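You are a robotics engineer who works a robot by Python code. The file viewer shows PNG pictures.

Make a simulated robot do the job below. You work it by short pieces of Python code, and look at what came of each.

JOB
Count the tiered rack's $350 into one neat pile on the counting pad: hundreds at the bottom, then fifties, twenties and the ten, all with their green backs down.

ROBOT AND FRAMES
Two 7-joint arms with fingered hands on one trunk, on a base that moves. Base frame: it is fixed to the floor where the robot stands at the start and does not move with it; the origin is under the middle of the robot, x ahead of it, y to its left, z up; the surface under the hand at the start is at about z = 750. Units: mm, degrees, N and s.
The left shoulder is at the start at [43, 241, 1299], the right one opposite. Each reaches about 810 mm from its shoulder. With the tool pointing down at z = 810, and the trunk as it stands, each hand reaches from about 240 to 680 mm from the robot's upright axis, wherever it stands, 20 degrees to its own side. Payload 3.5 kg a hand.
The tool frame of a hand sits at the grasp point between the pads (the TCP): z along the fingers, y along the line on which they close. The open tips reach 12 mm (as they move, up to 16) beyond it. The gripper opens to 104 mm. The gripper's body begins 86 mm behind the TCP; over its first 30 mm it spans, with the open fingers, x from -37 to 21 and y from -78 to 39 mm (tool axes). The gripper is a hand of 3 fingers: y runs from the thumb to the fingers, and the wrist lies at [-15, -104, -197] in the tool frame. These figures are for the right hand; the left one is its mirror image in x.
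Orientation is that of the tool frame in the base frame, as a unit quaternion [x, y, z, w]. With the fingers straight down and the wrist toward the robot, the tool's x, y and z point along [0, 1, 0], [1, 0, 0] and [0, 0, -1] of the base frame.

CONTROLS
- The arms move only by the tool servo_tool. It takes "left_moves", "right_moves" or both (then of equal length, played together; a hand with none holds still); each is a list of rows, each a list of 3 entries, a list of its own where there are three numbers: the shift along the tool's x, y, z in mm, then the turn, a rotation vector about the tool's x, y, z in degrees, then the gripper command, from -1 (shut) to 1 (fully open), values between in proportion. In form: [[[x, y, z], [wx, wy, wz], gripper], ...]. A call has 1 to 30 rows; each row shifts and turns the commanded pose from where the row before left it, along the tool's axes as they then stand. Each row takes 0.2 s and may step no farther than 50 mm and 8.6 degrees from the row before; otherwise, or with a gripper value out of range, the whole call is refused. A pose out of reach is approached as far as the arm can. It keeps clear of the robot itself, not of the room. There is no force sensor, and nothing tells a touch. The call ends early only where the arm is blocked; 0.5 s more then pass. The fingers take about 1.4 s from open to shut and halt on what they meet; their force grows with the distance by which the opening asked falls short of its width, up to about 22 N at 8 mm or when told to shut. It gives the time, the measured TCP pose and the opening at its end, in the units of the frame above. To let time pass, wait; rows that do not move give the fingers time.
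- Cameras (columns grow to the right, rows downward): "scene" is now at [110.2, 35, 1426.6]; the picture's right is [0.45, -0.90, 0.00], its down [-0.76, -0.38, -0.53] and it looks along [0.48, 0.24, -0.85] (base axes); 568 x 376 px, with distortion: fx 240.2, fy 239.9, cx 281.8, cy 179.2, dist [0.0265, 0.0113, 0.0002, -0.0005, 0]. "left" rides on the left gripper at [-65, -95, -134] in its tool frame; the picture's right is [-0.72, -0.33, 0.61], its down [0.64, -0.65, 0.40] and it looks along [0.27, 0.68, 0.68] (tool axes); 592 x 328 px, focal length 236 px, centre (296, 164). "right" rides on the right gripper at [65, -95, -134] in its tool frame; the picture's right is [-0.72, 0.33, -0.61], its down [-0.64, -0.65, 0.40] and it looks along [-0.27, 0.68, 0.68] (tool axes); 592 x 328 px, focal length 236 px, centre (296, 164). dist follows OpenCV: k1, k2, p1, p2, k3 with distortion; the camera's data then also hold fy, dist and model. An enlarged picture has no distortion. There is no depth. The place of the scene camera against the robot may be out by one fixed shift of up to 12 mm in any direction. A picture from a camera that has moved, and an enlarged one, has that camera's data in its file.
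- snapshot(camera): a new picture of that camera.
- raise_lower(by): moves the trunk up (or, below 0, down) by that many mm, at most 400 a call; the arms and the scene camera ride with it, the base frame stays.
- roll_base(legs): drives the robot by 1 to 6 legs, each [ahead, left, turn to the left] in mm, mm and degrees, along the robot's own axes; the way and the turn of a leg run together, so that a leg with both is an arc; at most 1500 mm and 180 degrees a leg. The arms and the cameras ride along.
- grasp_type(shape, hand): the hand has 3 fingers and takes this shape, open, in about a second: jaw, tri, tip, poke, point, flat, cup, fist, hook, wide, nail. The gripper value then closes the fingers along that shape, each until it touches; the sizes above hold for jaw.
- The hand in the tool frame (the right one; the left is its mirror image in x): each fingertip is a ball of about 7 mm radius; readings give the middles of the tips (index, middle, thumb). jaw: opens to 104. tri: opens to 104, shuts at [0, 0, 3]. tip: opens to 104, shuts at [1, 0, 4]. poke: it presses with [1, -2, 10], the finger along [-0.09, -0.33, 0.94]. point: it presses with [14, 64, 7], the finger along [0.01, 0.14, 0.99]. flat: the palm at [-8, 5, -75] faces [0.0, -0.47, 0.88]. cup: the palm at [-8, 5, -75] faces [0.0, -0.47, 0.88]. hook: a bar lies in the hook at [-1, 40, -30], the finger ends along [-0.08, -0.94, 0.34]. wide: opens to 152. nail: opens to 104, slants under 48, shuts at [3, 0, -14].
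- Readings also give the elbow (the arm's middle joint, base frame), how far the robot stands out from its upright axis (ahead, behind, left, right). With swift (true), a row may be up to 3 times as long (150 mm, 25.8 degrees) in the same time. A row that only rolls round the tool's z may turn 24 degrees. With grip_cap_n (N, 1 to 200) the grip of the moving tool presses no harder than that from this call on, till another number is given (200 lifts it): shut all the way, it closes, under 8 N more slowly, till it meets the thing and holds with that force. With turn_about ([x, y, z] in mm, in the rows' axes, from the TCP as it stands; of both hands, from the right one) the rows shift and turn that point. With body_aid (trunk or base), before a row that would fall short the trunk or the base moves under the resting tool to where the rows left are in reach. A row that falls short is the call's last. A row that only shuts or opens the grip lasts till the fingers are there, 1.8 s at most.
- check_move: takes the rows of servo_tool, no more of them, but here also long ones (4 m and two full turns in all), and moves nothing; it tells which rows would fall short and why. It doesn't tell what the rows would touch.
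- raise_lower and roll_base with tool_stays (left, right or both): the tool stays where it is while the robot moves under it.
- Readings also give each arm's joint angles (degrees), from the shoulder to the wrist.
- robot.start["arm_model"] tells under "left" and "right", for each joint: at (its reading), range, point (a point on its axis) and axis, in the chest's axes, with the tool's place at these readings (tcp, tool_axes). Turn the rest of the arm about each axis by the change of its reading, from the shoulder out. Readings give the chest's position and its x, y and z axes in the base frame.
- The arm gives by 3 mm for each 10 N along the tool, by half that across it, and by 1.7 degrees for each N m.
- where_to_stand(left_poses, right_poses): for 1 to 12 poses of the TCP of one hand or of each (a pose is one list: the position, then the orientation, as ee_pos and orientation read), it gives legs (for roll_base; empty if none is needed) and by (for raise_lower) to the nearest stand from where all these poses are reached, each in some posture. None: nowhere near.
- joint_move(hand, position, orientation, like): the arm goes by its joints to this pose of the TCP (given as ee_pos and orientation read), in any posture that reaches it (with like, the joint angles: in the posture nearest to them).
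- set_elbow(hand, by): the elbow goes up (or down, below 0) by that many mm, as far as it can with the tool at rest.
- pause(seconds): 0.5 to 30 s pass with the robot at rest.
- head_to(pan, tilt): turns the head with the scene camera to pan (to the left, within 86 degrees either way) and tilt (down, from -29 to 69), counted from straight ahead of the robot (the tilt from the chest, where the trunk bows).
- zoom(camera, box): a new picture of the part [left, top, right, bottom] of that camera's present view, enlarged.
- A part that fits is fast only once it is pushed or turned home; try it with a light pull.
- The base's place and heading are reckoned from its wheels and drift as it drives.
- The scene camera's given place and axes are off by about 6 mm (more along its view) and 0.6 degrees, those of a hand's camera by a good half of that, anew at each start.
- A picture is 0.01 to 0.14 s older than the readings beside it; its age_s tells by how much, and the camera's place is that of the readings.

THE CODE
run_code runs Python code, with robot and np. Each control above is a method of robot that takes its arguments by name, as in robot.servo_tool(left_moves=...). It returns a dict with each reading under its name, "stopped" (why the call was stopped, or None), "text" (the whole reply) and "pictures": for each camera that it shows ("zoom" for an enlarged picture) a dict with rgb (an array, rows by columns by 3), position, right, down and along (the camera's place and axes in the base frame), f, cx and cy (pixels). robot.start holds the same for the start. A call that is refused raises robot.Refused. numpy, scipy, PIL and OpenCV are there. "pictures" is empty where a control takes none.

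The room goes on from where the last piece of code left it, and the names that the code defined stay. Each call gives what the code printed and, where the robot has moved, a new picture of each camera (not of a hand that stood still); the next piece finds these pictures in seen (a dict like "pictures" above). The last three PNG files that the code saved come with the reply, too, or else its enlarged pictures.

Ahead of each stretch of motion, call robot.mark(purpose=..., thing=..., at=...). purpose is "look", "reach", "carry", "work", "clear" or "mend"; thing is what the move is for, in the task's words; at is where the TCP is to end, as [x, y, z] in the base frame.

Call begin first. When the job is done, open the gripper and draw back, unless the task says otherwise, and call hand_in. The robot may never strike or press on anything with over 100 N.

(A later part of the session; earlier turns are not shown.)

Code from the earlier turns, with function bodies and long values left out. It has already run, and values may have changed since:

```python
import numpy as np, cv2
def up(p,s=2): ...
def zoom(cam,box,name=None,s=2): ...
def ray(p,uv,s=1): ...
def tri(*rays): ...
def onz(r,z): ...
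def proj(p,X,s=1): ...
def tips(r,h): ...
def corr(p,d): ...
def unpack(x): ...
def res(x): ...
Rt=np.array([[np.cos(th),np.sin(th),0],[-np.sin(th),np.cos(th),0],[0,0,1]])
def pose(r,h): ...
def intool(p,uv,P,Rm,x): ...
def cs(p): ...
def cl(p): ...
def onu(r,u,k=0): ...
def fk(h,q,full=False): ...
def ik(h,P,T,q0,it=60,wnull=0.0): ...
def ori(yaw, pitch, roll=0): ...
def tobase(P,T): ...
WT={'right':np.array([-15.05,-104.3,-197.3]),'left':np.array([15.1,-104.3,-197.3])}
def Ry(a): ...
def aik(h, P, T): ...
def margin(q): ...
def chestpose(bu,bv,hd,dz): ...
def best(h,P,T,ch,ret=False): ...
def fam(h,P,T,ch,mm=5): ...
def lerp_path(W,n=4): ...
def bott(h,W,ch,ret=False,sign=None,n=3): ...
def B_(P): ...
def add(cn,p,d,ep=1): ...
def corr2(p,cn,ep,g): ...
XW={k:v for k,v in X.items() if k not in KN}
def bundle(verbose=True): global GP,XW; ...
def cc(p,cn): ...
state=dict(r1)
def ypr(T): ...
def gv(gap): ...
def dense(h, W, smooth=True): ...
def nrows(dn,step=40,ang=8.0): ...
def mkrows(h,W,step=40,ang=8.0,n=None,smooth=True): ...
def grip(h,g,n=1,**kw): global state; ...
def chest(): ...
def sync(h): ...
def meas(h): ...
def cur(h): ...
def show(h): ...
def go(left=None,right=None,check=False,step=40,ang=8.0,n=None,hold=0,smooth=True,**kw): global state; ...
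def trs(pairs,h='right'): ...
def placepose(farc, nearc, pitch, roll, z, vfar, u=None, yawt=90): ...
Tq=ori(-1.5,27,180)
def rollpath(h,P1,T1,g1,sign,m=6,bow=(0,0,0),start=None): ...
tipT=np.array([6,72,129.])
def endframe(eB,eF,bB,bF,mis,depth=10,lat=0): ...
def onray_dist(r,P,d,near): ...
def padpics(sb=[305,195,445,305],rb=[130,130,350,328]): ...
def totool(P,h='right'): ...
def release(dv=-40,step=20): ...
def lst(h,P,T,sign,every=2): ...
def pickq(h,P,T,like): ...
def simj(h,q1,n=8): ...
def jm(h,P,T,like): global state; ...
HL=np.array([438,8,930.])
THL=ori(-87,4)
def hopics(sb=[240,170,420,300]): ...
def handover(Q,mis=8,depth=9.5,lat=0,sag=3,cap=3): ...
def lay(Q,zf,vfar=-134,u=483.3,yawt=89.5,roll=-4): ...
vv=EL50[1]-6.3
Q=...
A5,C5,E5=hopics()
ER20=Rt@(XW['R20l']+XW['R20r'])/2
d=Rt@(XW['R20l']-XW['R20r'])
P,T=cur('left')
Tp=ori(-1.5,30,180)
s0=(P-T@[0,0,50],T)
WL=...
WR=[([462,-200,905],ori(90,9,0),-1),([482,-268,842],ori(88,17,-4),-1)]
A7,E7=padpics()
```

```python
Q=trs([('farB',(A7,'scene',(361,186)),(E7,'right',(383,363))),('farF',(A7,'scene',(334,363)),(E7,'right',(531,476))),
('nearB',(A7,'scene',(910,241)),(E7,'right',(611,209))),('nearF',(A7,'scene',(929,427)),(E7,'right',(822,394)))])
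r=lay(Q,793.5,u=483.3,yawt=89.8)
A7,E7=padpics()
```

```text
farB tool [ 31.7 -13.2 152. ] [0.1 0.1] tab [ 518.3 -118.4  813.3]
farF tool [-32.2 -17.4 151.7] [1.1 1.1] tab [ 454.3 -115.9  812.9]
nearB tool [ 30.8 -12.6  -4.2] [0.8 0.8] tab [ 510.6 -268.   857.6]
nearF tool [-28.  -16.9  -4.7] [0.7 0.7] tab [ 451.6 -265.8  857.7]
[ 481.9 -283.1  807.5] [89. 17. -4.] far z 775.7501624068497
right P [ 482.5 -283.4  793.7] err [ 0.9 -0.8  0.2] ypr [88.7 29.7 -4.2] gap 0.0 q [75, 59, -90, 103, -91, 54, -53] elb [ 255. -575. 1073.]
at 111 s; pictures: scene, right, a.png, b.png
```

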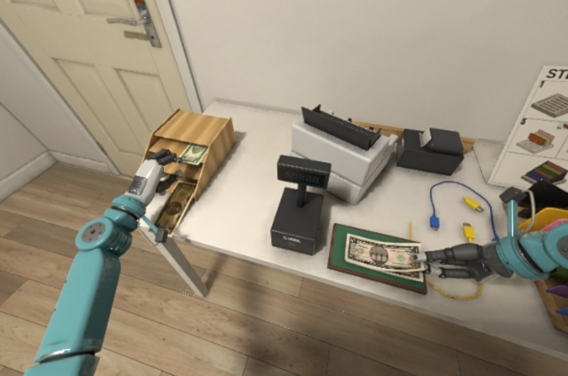

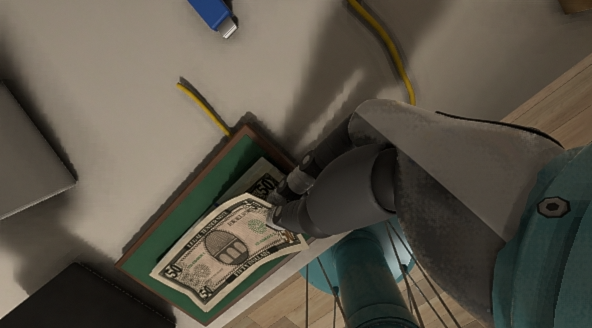

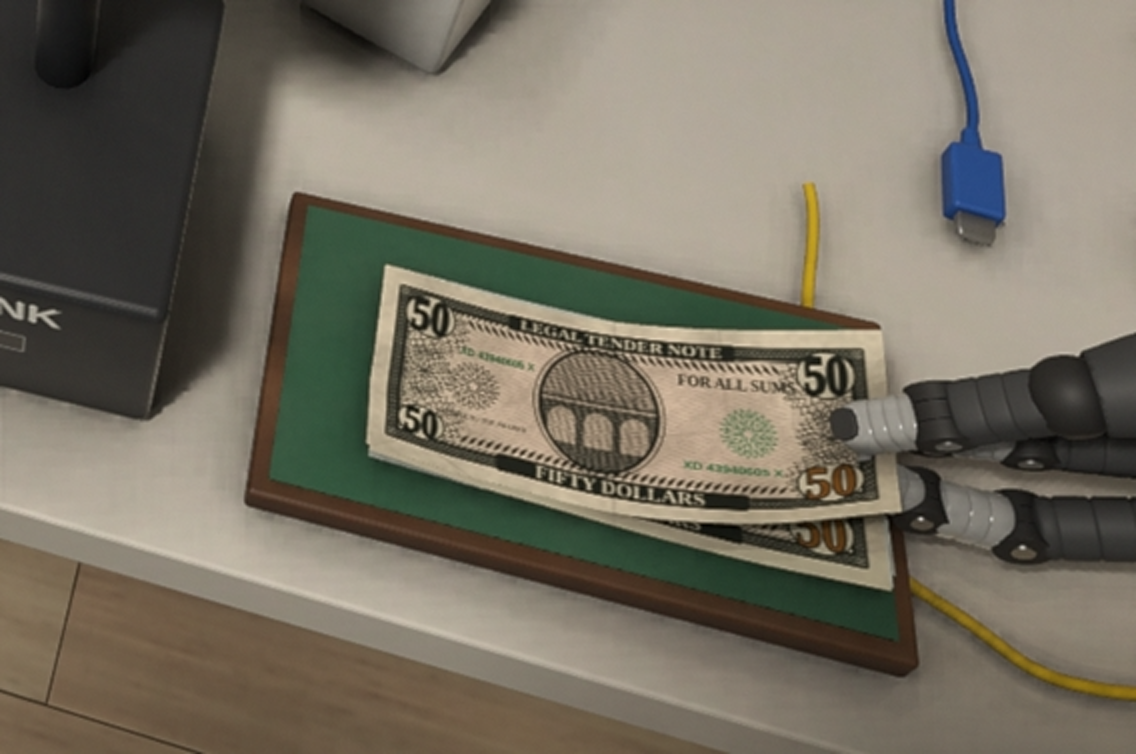

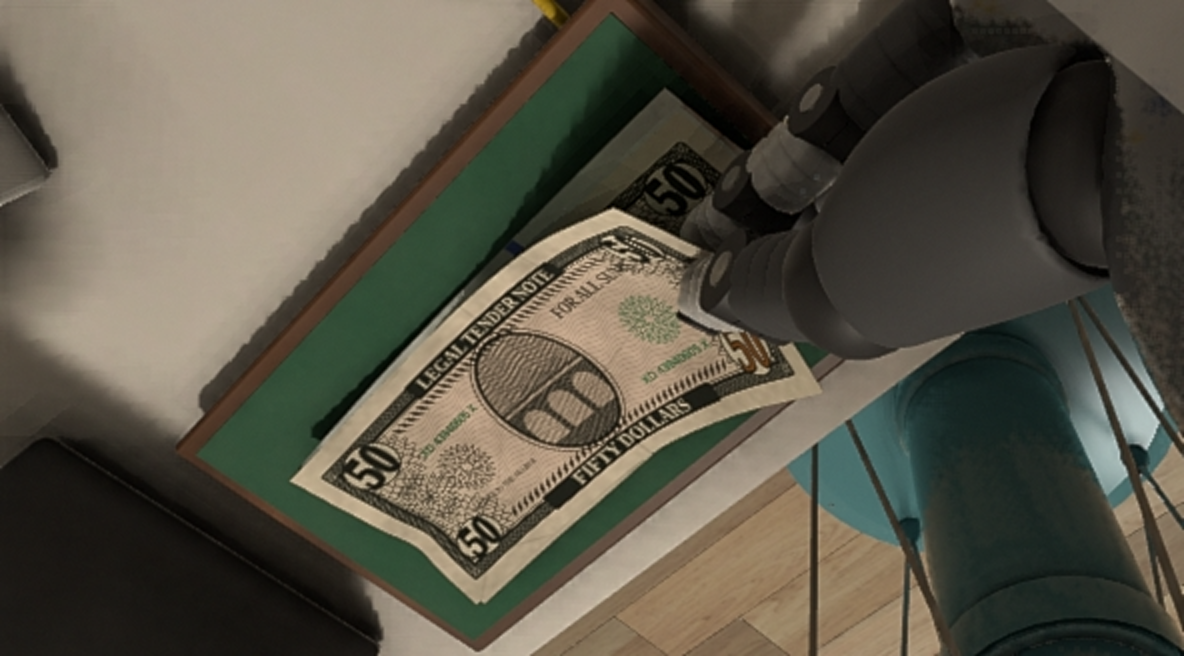

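```python
robot.mark(purpose='clear',thing='the second fifty',at=B_([482,-323,802]))
r=release(step=14)
A7,E7=padpics(rb=[110,130,330,328])
robot.mark(purpose='reach',thing='the green-side-up twenty in the tiered rack',at=B_([590,319,826]))
r=go(left=[([ER20[0]-7,ER20[1]-0.5,ER20[2]+4.5],Tp,gv(14)),([ER20[0]+9,ER20[1]-0.5,ER20[2]+4.3],Tp,gv(14))],step=10,hold=1)
A3=zoom('scene',[140,120,230,195],'c.png')
```

```text
right P [ 482.3 -282.7  801.6] err [ 0.7 -0.1 -0.4] ypr [88.7 29.7 -4.2] gap 11.4 q [76, 60, -89, 104, -91, 55, -52] elb [ 256. -577. 1072.]
right P [ 480.4 -321.   801.1] err [-1.2  1.6 -1.4] ypr [88.7 29.7 -4.2] gap 12.1 q [75, 64, -88, 102, -87, 56, -60] elb [ 234. -587. 1080.]
left P [590.3 317.7 827.3] err [ 1.  -0.8  1.5] ypr [  -1.    29.9 -179.9] gap 15.8 q [10, 8, 27, 88, 108, -28, -99] elb [119. 209. 851.]
at 115 s; pictures: scene, right, left, a.png, b.png, c.png
```

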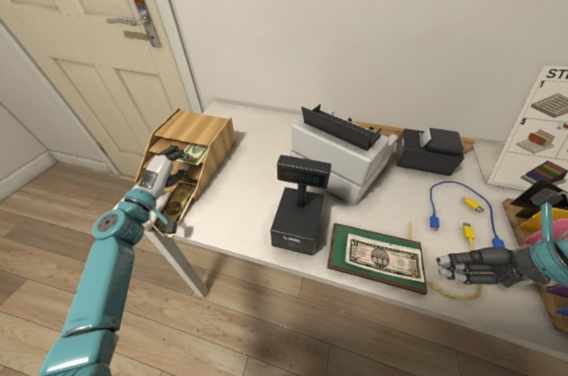

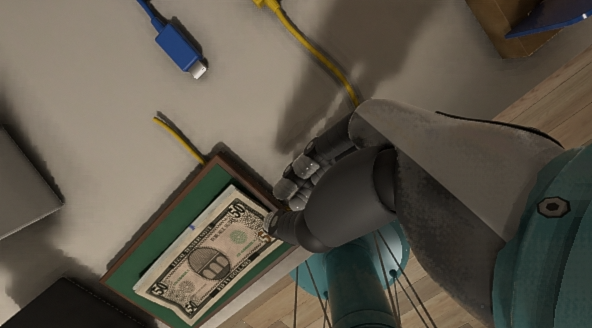

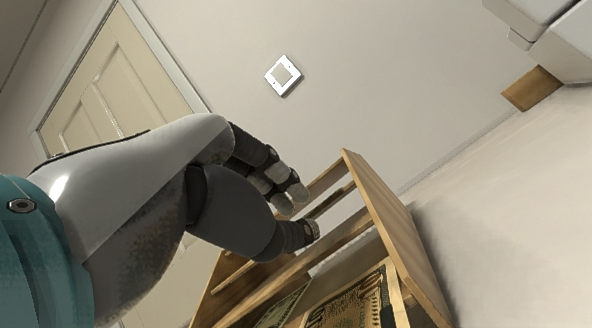

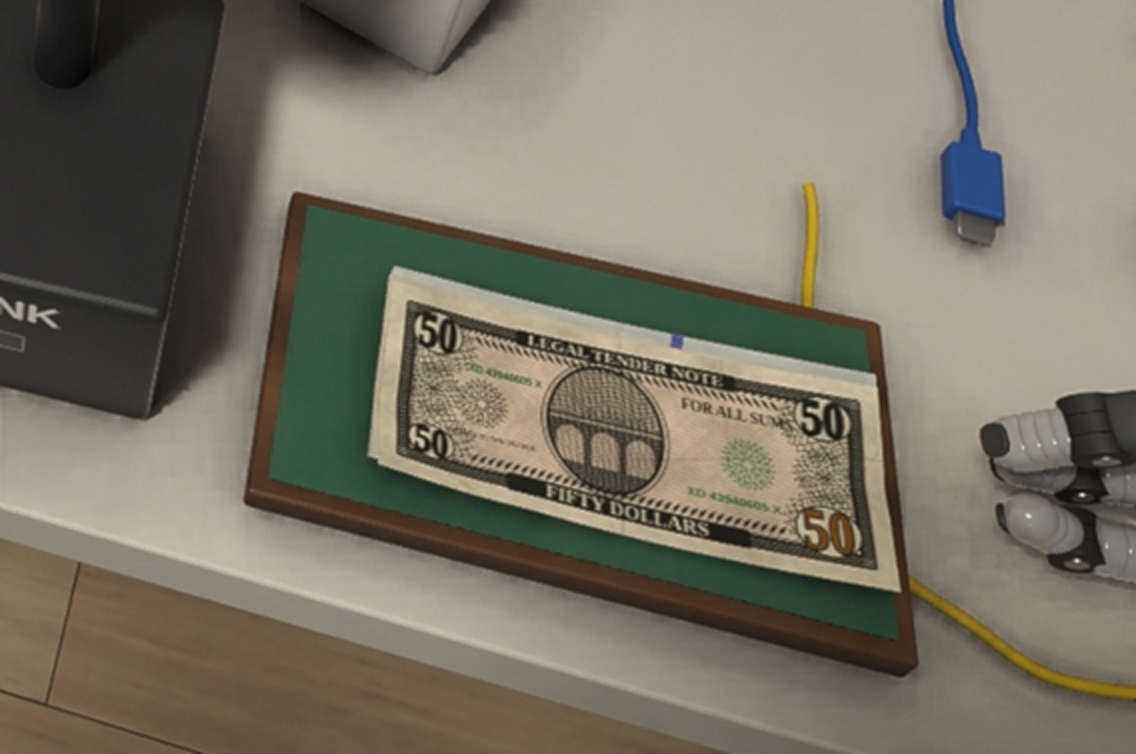

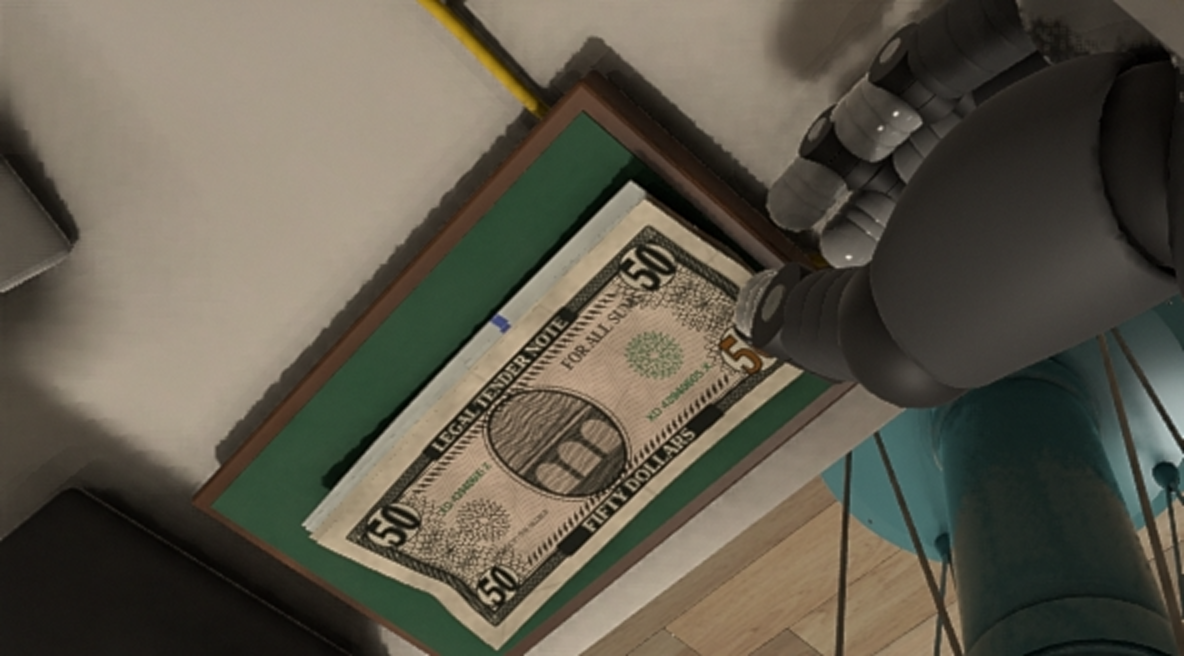

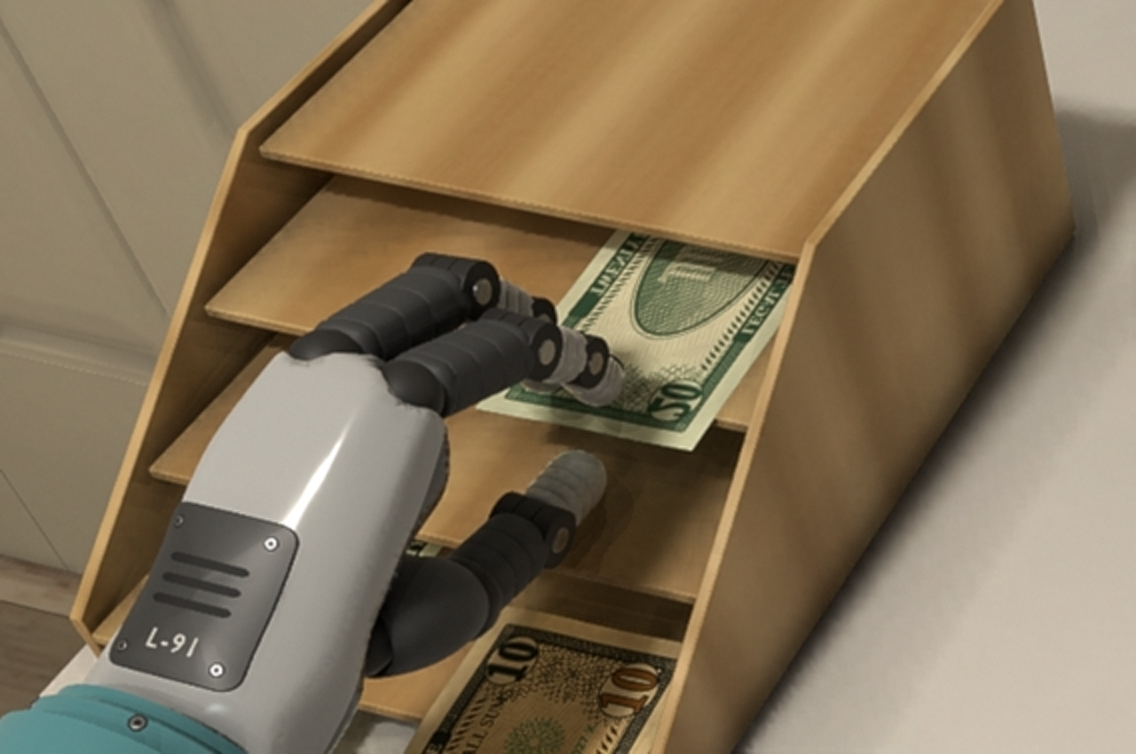

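```python
Q4=trs([('4farB',(A7,'scene',(396,283)),(E7,'right',(321,541))),('4farF',(A7,'scene',(378,463)),(E7,'right',(497,650))),('4nearB',(A7,'scene',(879,386)),(E7,'right',(647,194)))])
for uv in [(693,451),(474,409),(745,428),(208,309)]: print(Rt@onz(ray(cc(A3,'scene'),uv,2),821.7))
print(tips(state,'left')@Rt.T)
C3=zoom('left',[280,170,380,250],'c.png')
```

```text
4farB tool [ 28.2 -67.7 172. ] [0.4 0.4] tab [ 507.4 -137.9  776.6]
4farF tool [-36.3 -70.8 171.5] [0.4 0.4] tab [ 442.9 -137.7  775.4]
4nearB tool [30.  11.9 38.6] [0.6 0.6] tab [ 511.5 -293.2  773.8]
[593.9 285.  821.7]
[593.6 352.3 821.7]
[605.8 275.5 821.7]
[611.4 450.3 821.7]
[[600.2 310.2 837.5]
 [601.5 328.5 838.7]
 [585.2 318.2 812.9]]
at 115 s; pictures: c.png
```

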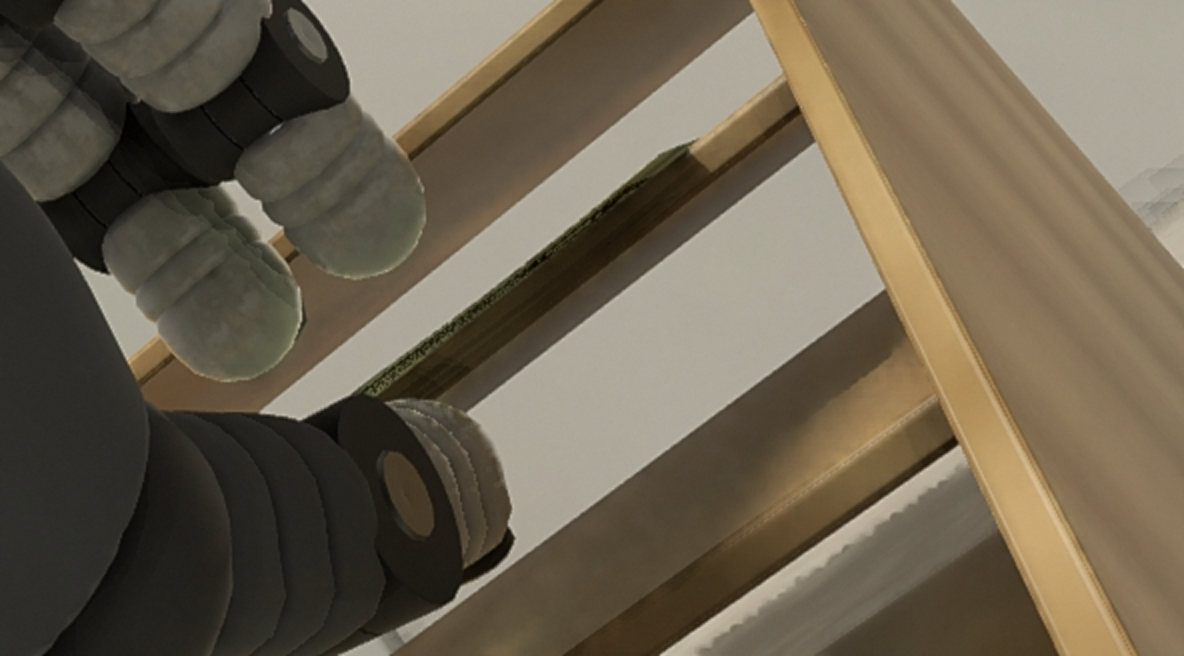

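```python
r=go(left=[([602,319,824.5],Tp,gv(14))],step=7,hold=1)
print(tips(state,'left')@Rt.T)
A3=zoom('scene',[165,135,225,185],'a.png')
```

```text
left P [602.  318.6 825.3] err [ 0.  -0.4  0.8] ypr [  -1.    29.9 -179.9] gap 15.8 q [12, 10, 26, 86, 110, -28, -100] elb [128. 214. 851.]
[[611.9 311.1 835.5]
 [613.2 329.3 836.7]
 [596.9 319.1 810.9]]
at 116 s; pictures: scene, left, a.png
```

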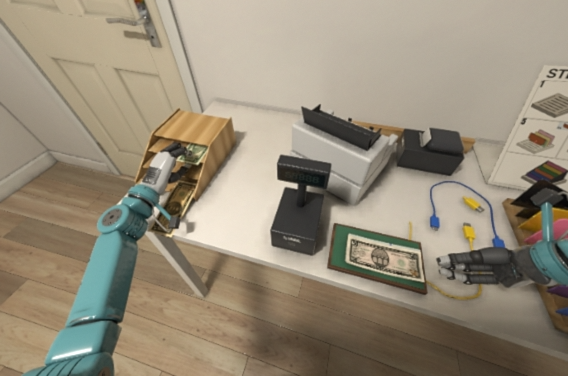

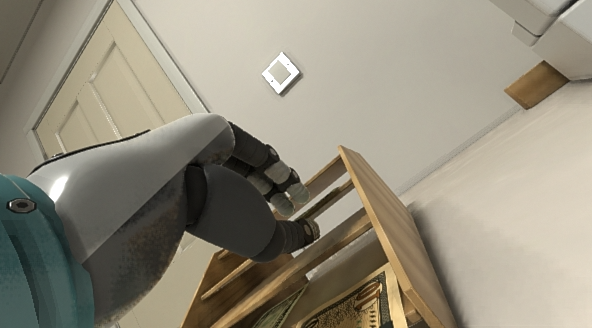

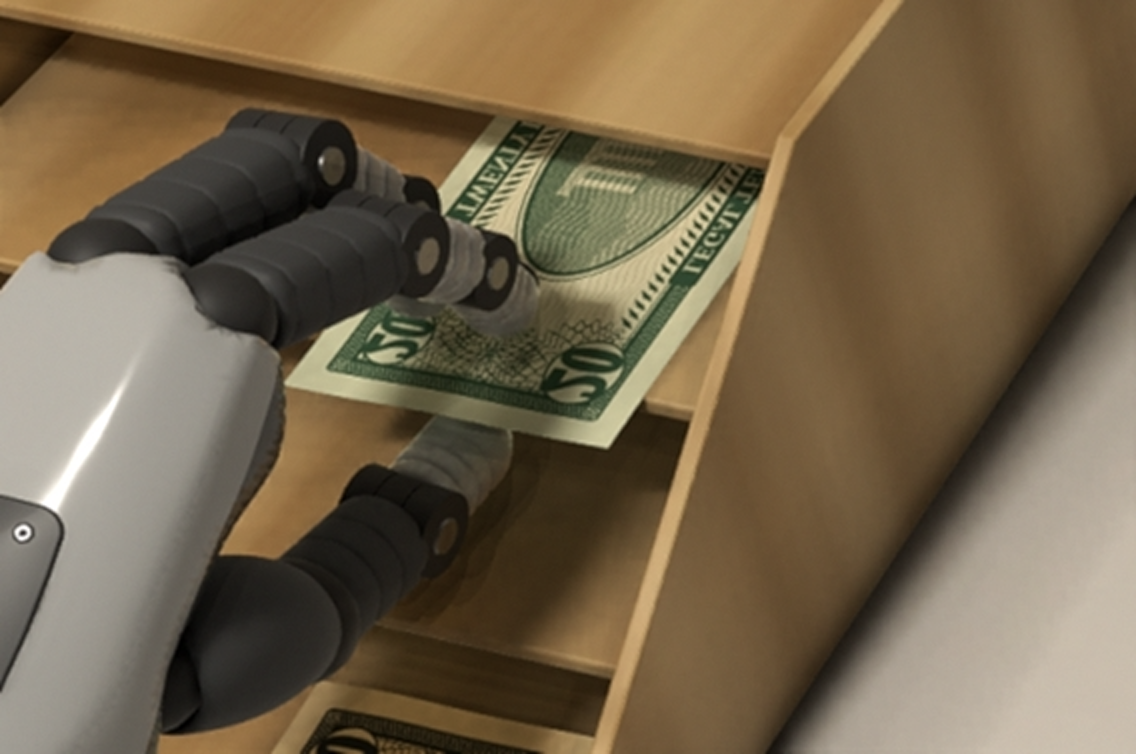

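```python
r=go(left=[([601,319,835.5],Tq,gv(10))],step=6,grip_cap_n=2)
r=grip('left',-1,3,grip_cap_n=2)
A3=zoom('scene',[165,130,225,180],'c.png')
robot.mark(purpose='carry',thing='the green-side-up twenty, turned over, to the right hand',at=B_([440,10,1005]))
W=[([540,319,846],ori(-1.5,27,180),-1),([470,320,862],ori(-1.5,27,180),-1),([440,320,905],ori(-3,26,178),-1)]
if go(left=W,check=True): r=go(left=W,step=24,grip_cap_n=4);print(r['left_fingertips'])
A13=zoom('scene',[80,110,250,250],'a.png')
C13=zoom('left',[200,120,480,328],'b.png')
```

```text
left P [600.7 318.5 836.2] err [-0.3 -0.5  0.7] ypr [ -1.2  27.1 179.8] gap 12.0 q [13, 8, 28, 86, 112, -30, -103] elb [135. 206. 851.]
left P [600.6 318.5 836. ] err [-0.4 -0.5  0.5] ypr [ -1.2  27.1 179.8] gap 0.1 q [13, 8, 28, 86, 112, -30, -103] elb [135. 206. 851.]
[[-6.6, 2.9, 4.1], [11.2, 0.5, 5.1], [0.2, -7.9, 4.0]] None
5 rows; every row is in reach
left P [438.7 319.1 904.5] err [-1.3 -0.9 -0.5] ypr [ -2.8  26.  177.9] gap 0.1 q [-17, 6, 37, 120, 115, -29, -86] elb [-26. 202. 876.]
[[-7.7, 2.9, 4.3], [11.0, 2.5, 4.3], [-0.7, -7.0, 3.7]]
at 121 s; pictures: scene, left, c.png, a.png, b.png
```

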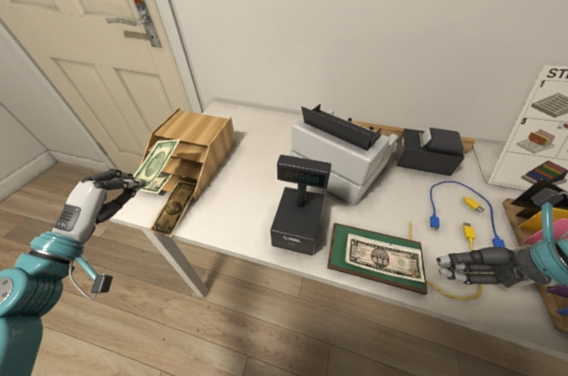

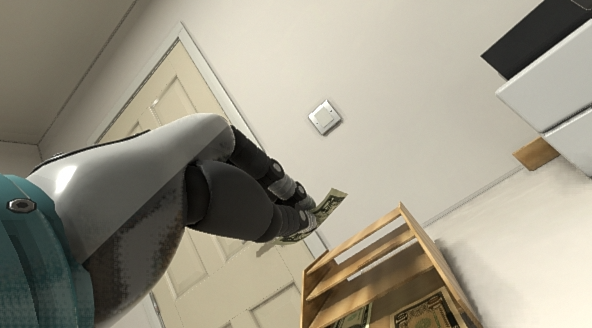

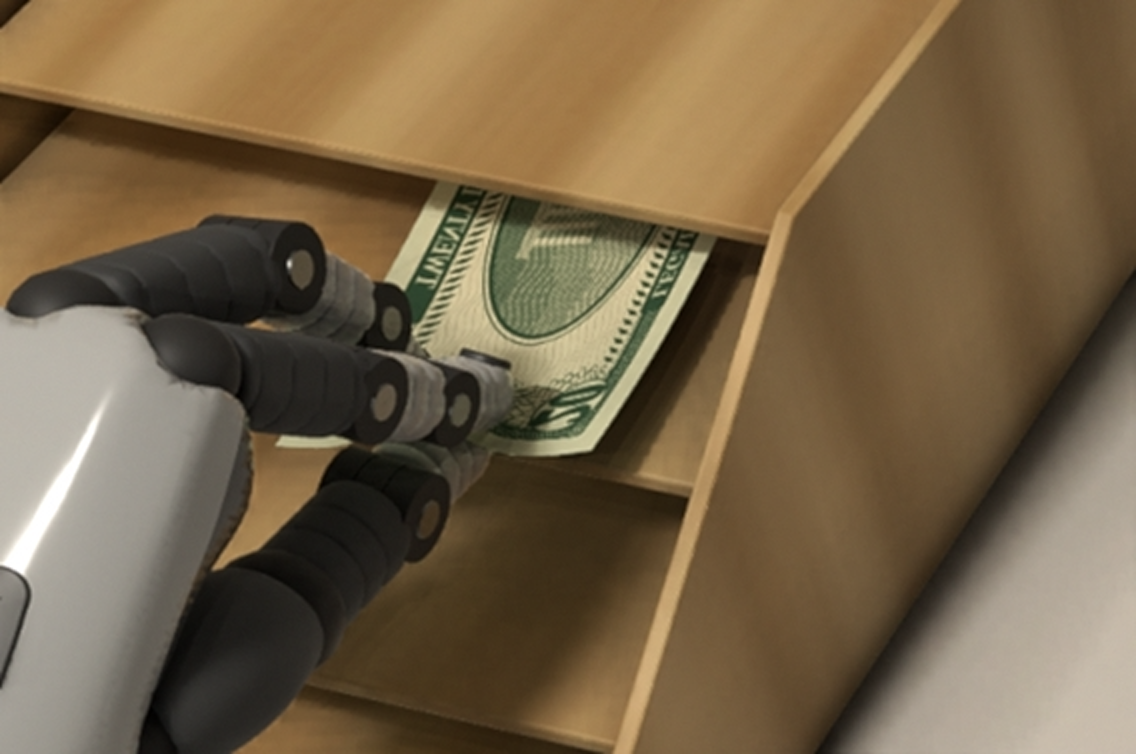

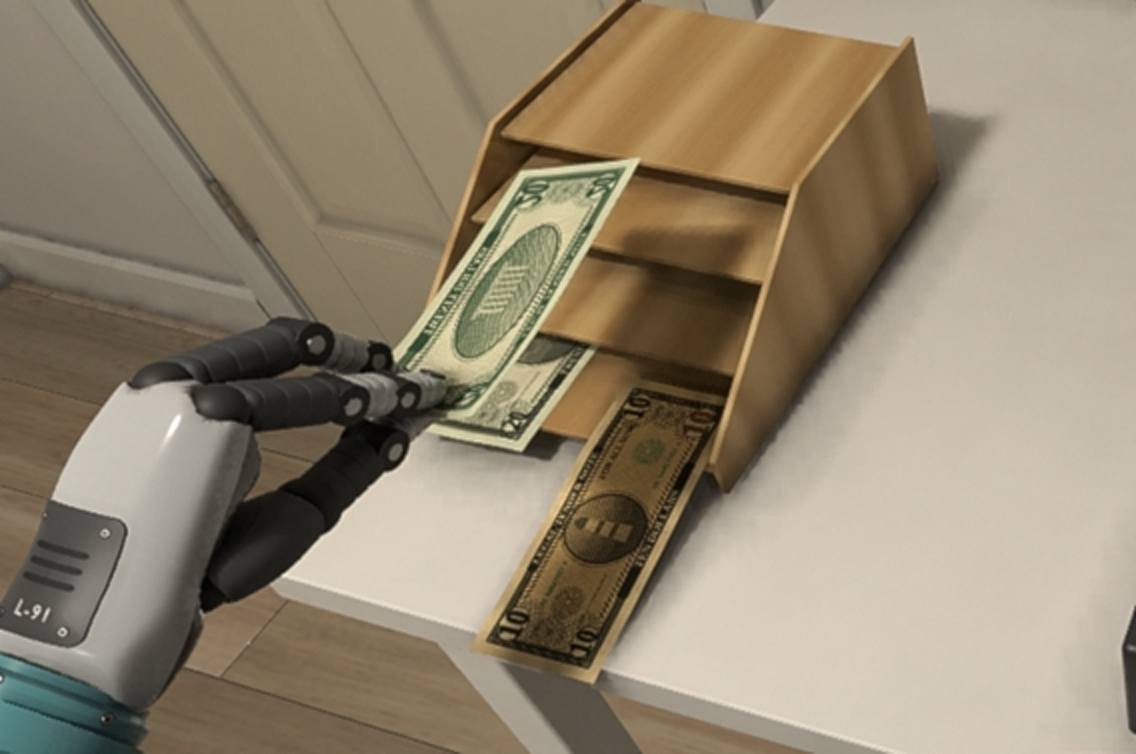

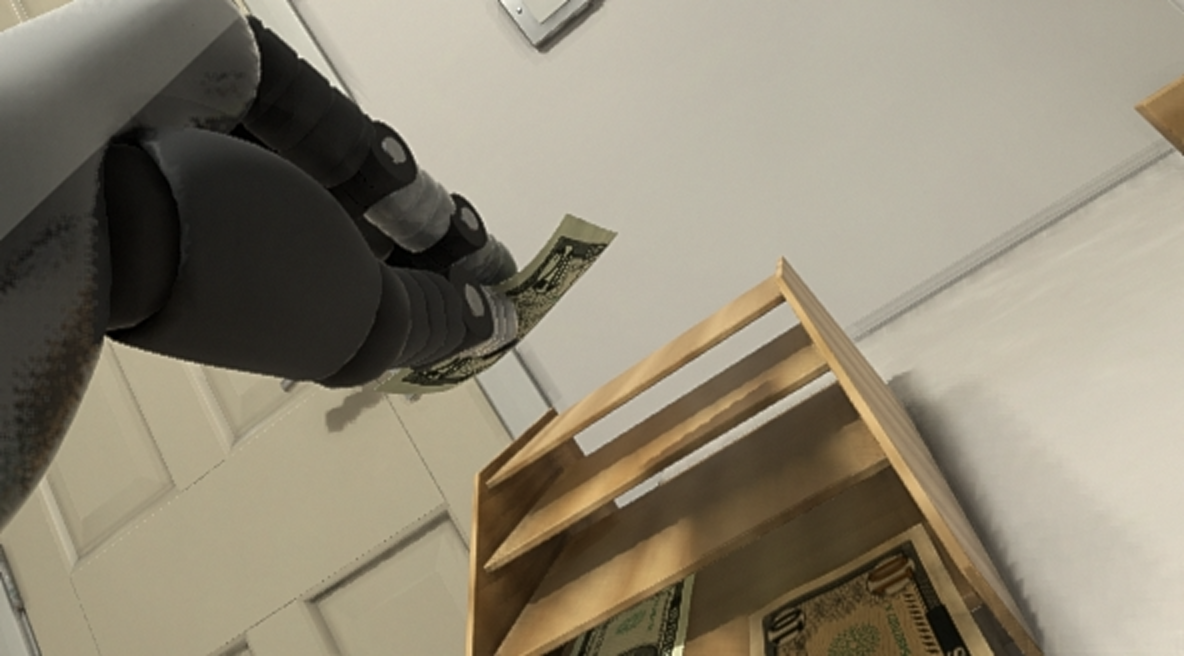

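```python
HL2=np.array([440,10,1005.]);THL2=ori(-88,-18)
WL=rollpath('left',HL2,THL2,-1,-1,bow=(-100,30,0))
for P,T,g in WL: print(P.round(),ypr(T).round(),'tip',(P+T@tipT).round(),'wrist',(P+T@WT['left']).round())
WR=[([472,-305,860],ori(88,15,0),gv(20)),([440,-200,890],ori(87,-20,4),gv(36)),([430,-135,878],ori(86.5,-35,5),gv(40))]
if go(left=WL,right=WR,check=True) and max((P+T@tipT)[0] for P,T,g in WL[1:])<490: r=go(left=WL,right=WR,hold=1)
A5,C5,E5=hopics([240,150,420,290])
```

```text
turn -170
[406. 249. 920.] [-35.  27. 148.] tip [546. 204. 914.] wrist [201. 339. 922.]
[370. 188. 939.] [-62.  20. 119.] tip [490. 104. 923.] wrist [198. 331. 946.]
[351. 137. 961.] [-81.   7.  91.] tip [442.  22. 939.] wrist [217. 316. 970.]
[360.  91. 982.] [-91.  -6.  63.] tip [418. -42. 958.] wrist [264. 293. 995.]
[394.  49. 997.] [-93. -16.  33.] tip [421. -94. 971.] wrist [ 334.  263. 1019.]
[ 440.   10. 1005.] [-88. -18.   0.] tip [ 439. -135.  976.] wrist [ 417.  229. 1043.]
25 rows; every row is in reach
left P [ 440.2    9.9 1004.4] err [ 0.2 -0.1 -0.6] ypr [-87.9 -18.    0.1] gap 0.1 q [44, 61, -44, 118, 125, -49, 116] elb [ 200.  408. 1027.]
right P [ 431.3 -134.3  878.6] err [1.3 0.7 0.6] ypr [ 86.2 -35.2   4.9] gap 39.0 q [41, 46, -67, 94, -24, 45, -111] elb [ 219. -530.  956.]
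at 128 s; pictures: scene, right, left, a.png, b.png, c.png
```

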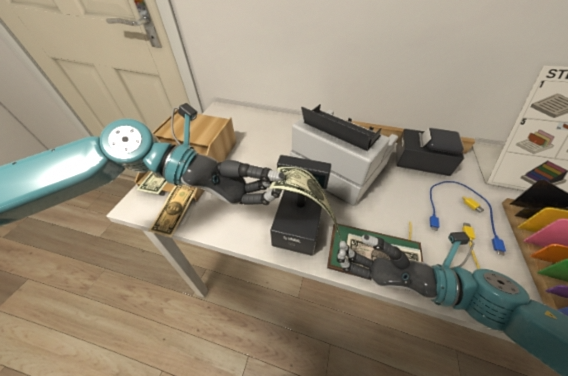

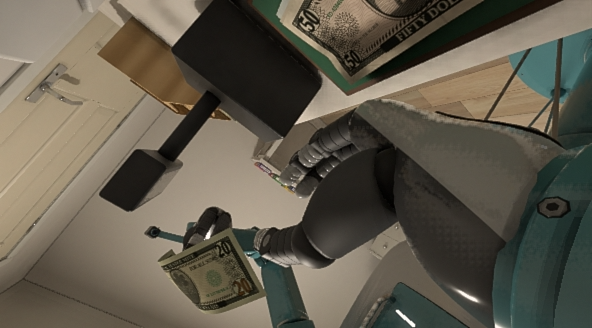

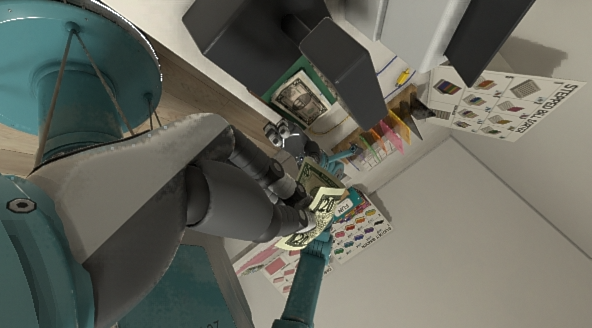

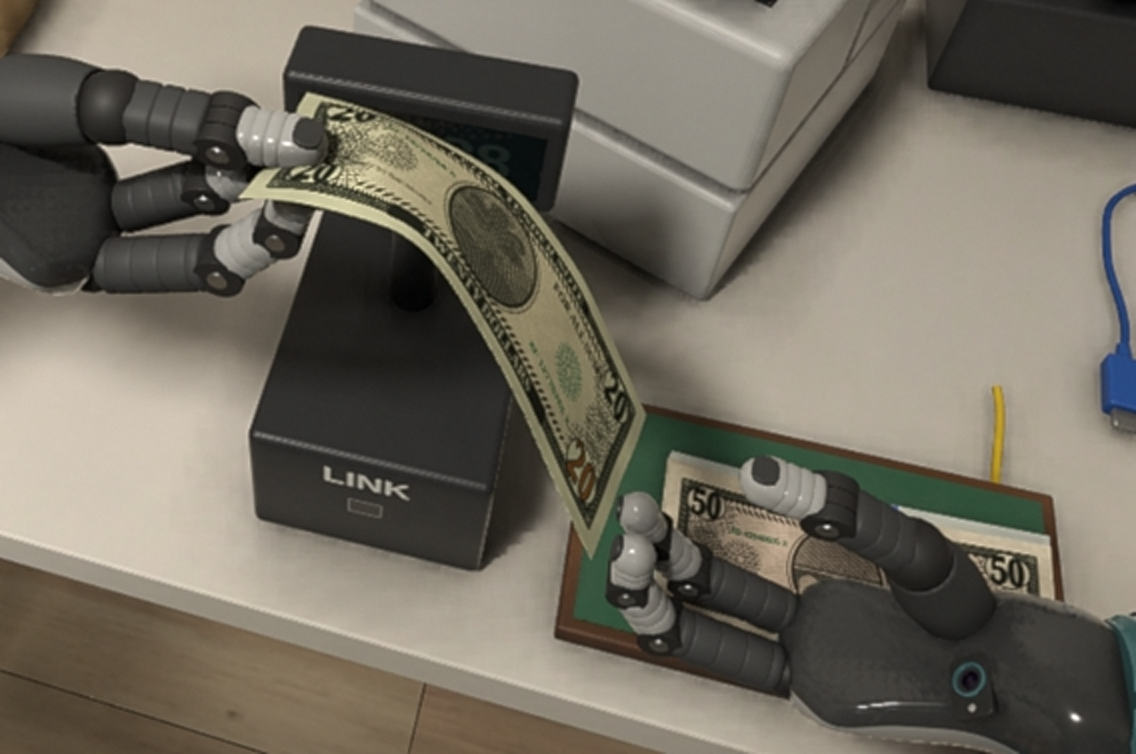

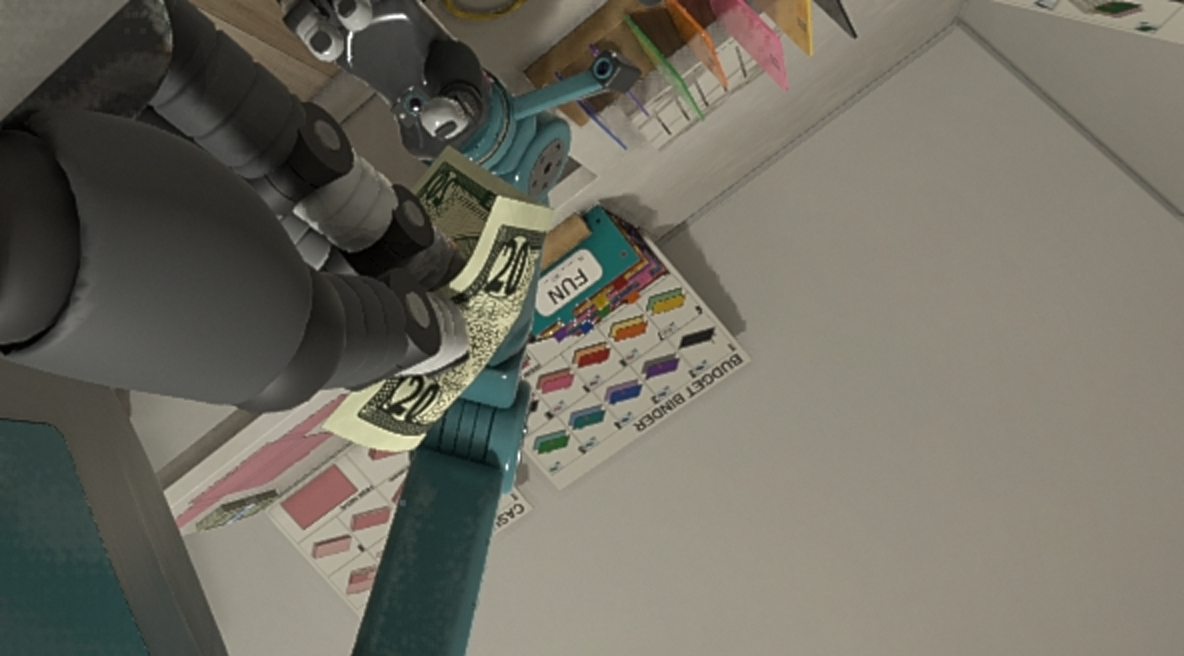

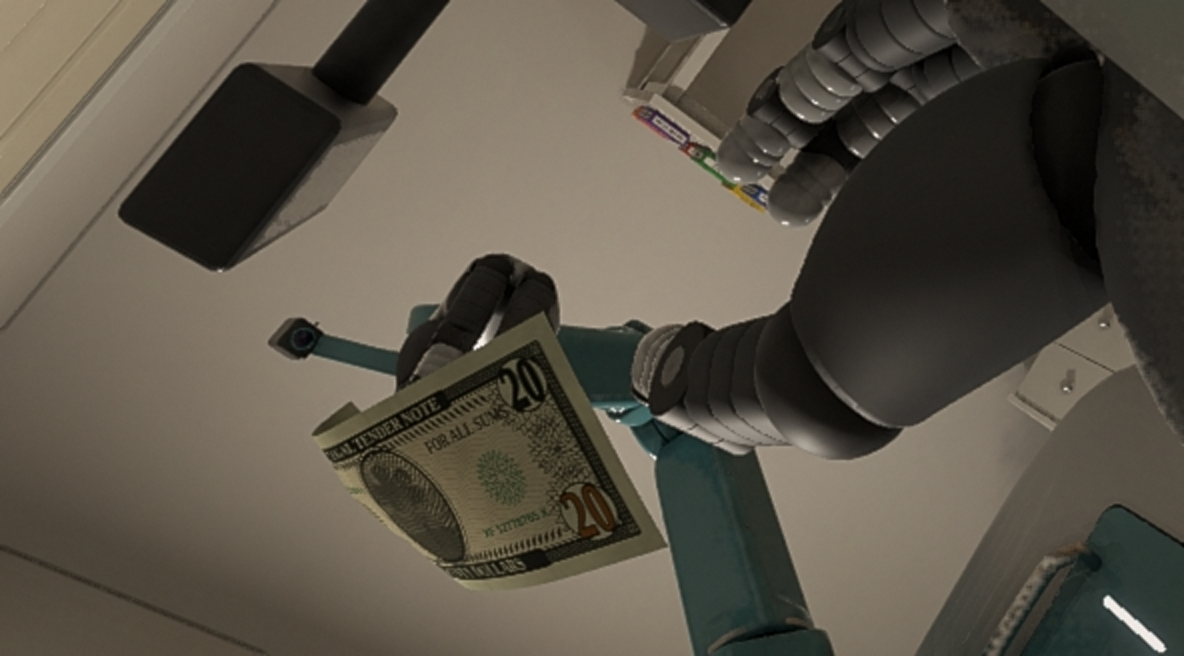

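```python
Q=trs([('fB',(A5,'scene',(647,414)),(E5,'right',(543,310)),(C5,'left',(448,146))),('fF',(A5,'scene',(592,558)),(E5,'right',(667,546))),('seal',(A5,'scene',(568,368)),(E5,'right',(499,477))),('nB',(A5,'scene',(305,93)),(C5,'left',(497,195))),('nF',(A5,'scene',(238,198)),(C5,'left',(322,427)))],'left')
print(np.linalg.norm(Q['fB']-Q['fF']))
Pg,Tg,zb=endframe(Q['fB'],Q['fF'],Q['seal'],Q['seal'],20,9.5,-1);print(Pg,ypr(Tg),zb)
W=[(Pg-zb*28-Tg@[0,0,5],Tg,gv(40)),(Pg,Tg,gv(24))];go(right=W,check=True)
for P_,T_,g in W: print('cam',P_+T_@[65,-95,-134],'wrist',P_+T_@WT['right'],'low',P_+T_@[0,39,-116])
```

```text
fB tool [  1.5 114.4  85.5] [ 6.8 13.6 12.1] tab [ 443.2 -106.9  922. ]
fF tool [66.8 81.1 77. ] [9. 9.] tab [377.2 -90.9 951. ]
seal tool [15.8 69.6 69.9] [6.4 6.4] tab [427.7 -78.6 959.8]
nB tool [-29.6   2.   -4.8] [0.7 0.7] tab [ 469.6   14.9 1001.1]
nF tool [ 26.4 -13.6  -4.7] [0.4 0.4] tab [ 413.5   17.6 1015.8]
73.82232164495115
[411.4 -96.  940.2] [ 64.7 -25.4  25.7] [0.4 0.6 0.7]
4 rows; every row is in reach
cam [ 425.  -290.7  913.2] wrist [ 331.1 -330.   924.9] low [ 343.4 -190.2  837.4]
cam [ 439.3 -270.3  934.4] wrist [ 345.4 -309.6  946.2] low [ 357.7 -169.7  858.7]
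at 132 s; pictures: scene
```

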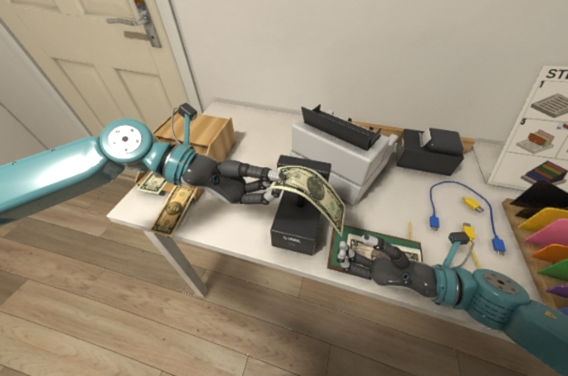

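```python
A5a=zoom('scene',[240,150,420,290])
A5,C5,E5=hopics([240,150,420,290])
A5b=zoom('scene',[240,150,420,290])
print((np.abs(A5a['rgb'].astype(int)-A5b['rgb']).sum(2)>60).sum())
```

```text
349
at 138 s; pictures: a.png, b.png, c.png
```

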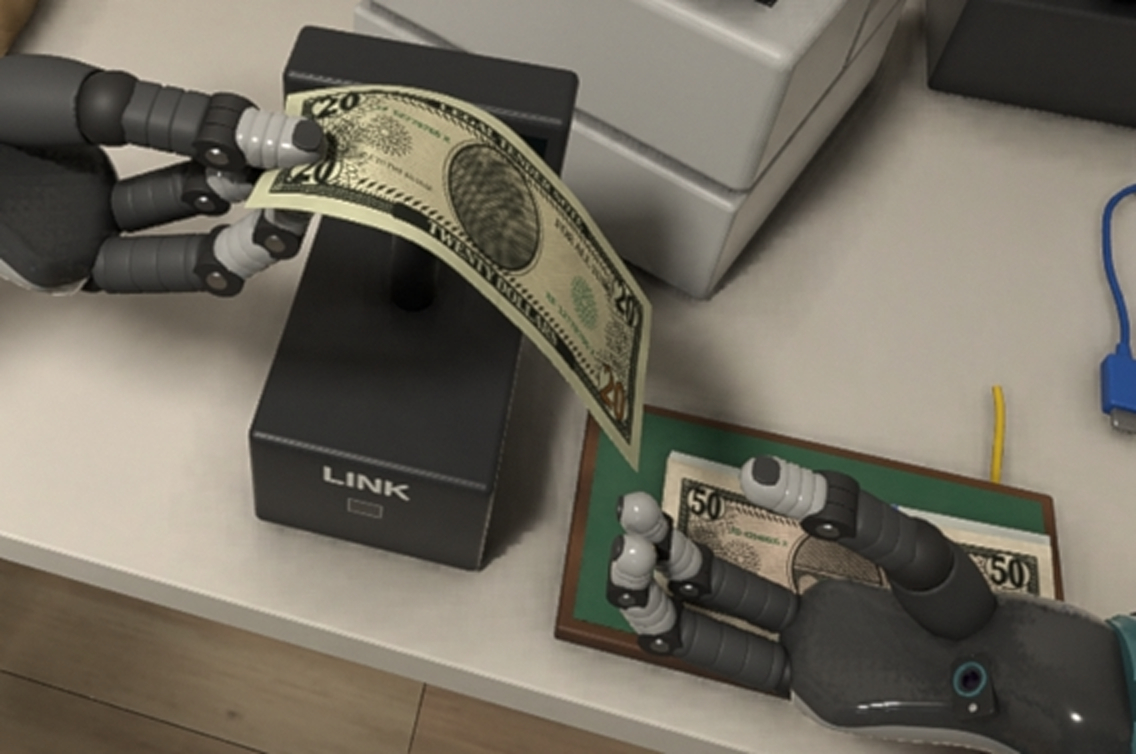

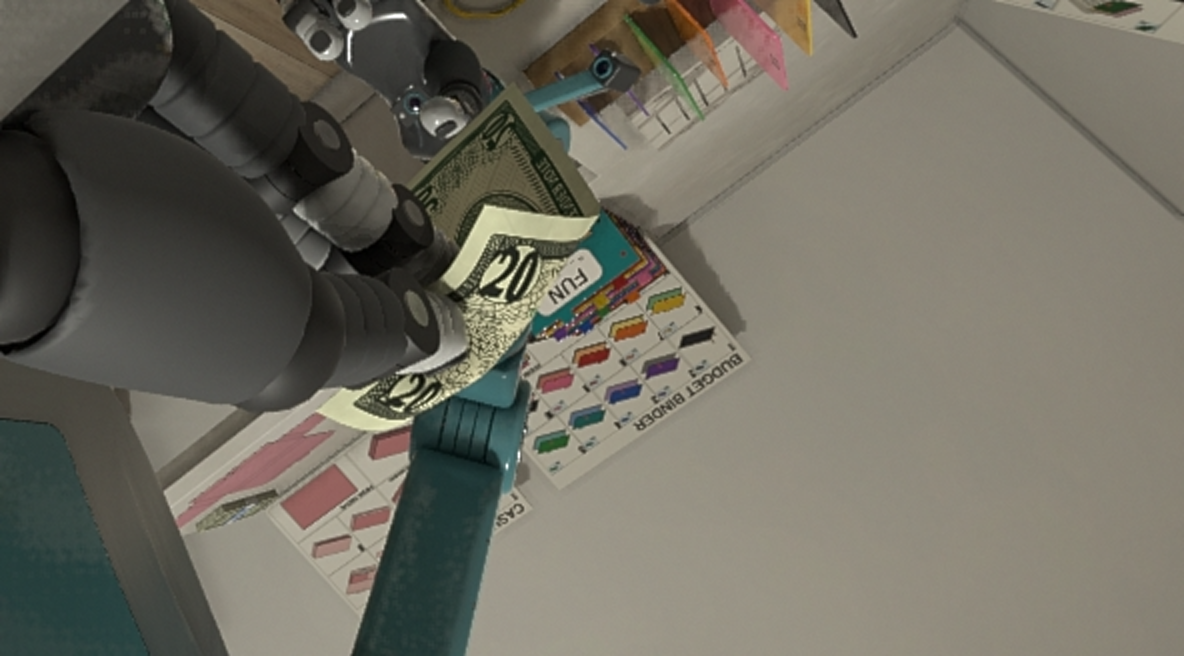

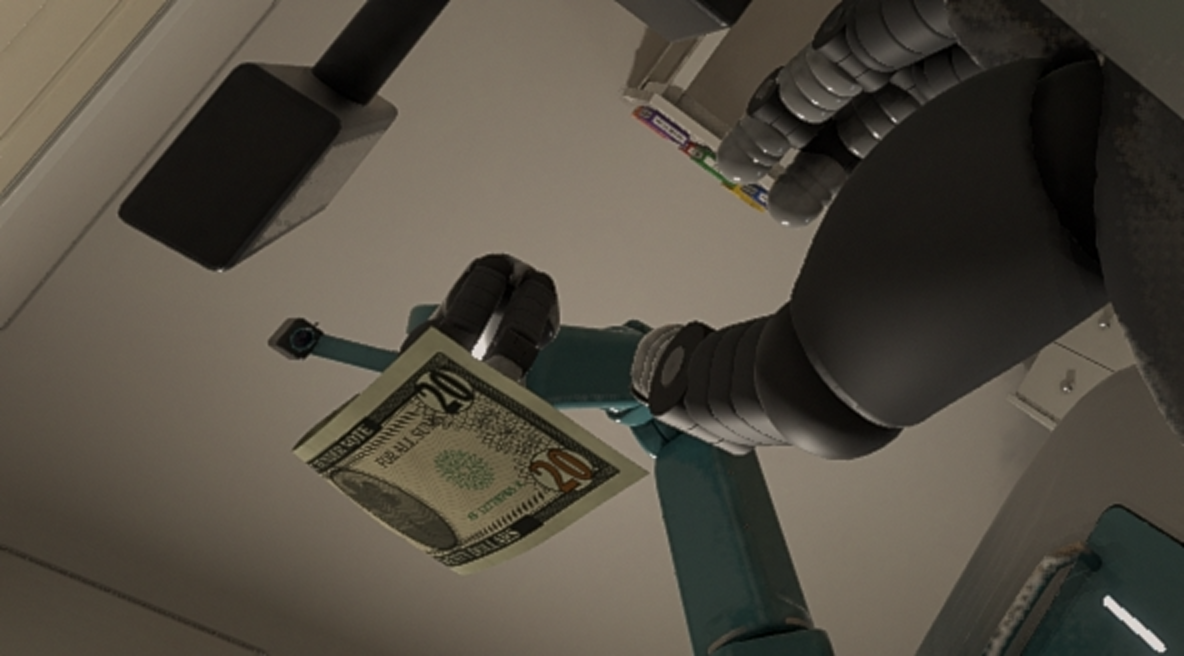

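```python
Q=trs([('fB',(A5,'scene',(652,305)),(E5,'right',(437,327)),(C5,'left',(513,83))),('fF',(A5,'scene',(637,471)),(E5,'right',(650,472))),('seal',(A5,'scene',(583,304)),(E5,'right',(461,467)))],'left')
print(np.linalg.norm(Q['fB']-Q['fF']))
Pg,Tg,zb=endframe(Q['fB'],Q['fF'],Q['seal'],Q['seal'],20,9.5,-1);print(Pg,ypr(Tg),zb)
A6=zoom('scene',[240,150,420,290],'a.png');print((np.abs(A5['rgb'].astype(int)-A6['rgb']).sum(2)>60).sum())
E6=zoom('right',[132,130,352,328],'b.png')
```

```text
fB tool [-26.8 104.4  86.3] [0.5 1.4 1.4] tab [ 471.3 -103.4  931.8]
fF tool [ 37.2 100.9  85.5] [0.9 0.9] tab [ 407.3 -104.   934.8]
seal tool [ 1.3 65.7 72.8] [1.4 1.4] tab [442.3 -79.7 964.4]
64.02996677288358
[ 438.5 -100.9  937.2] [ 88.8 -32.4   3.2] [0.  0.6 0.8]
1897
at 143 s; pictures: a.png, b.png
```

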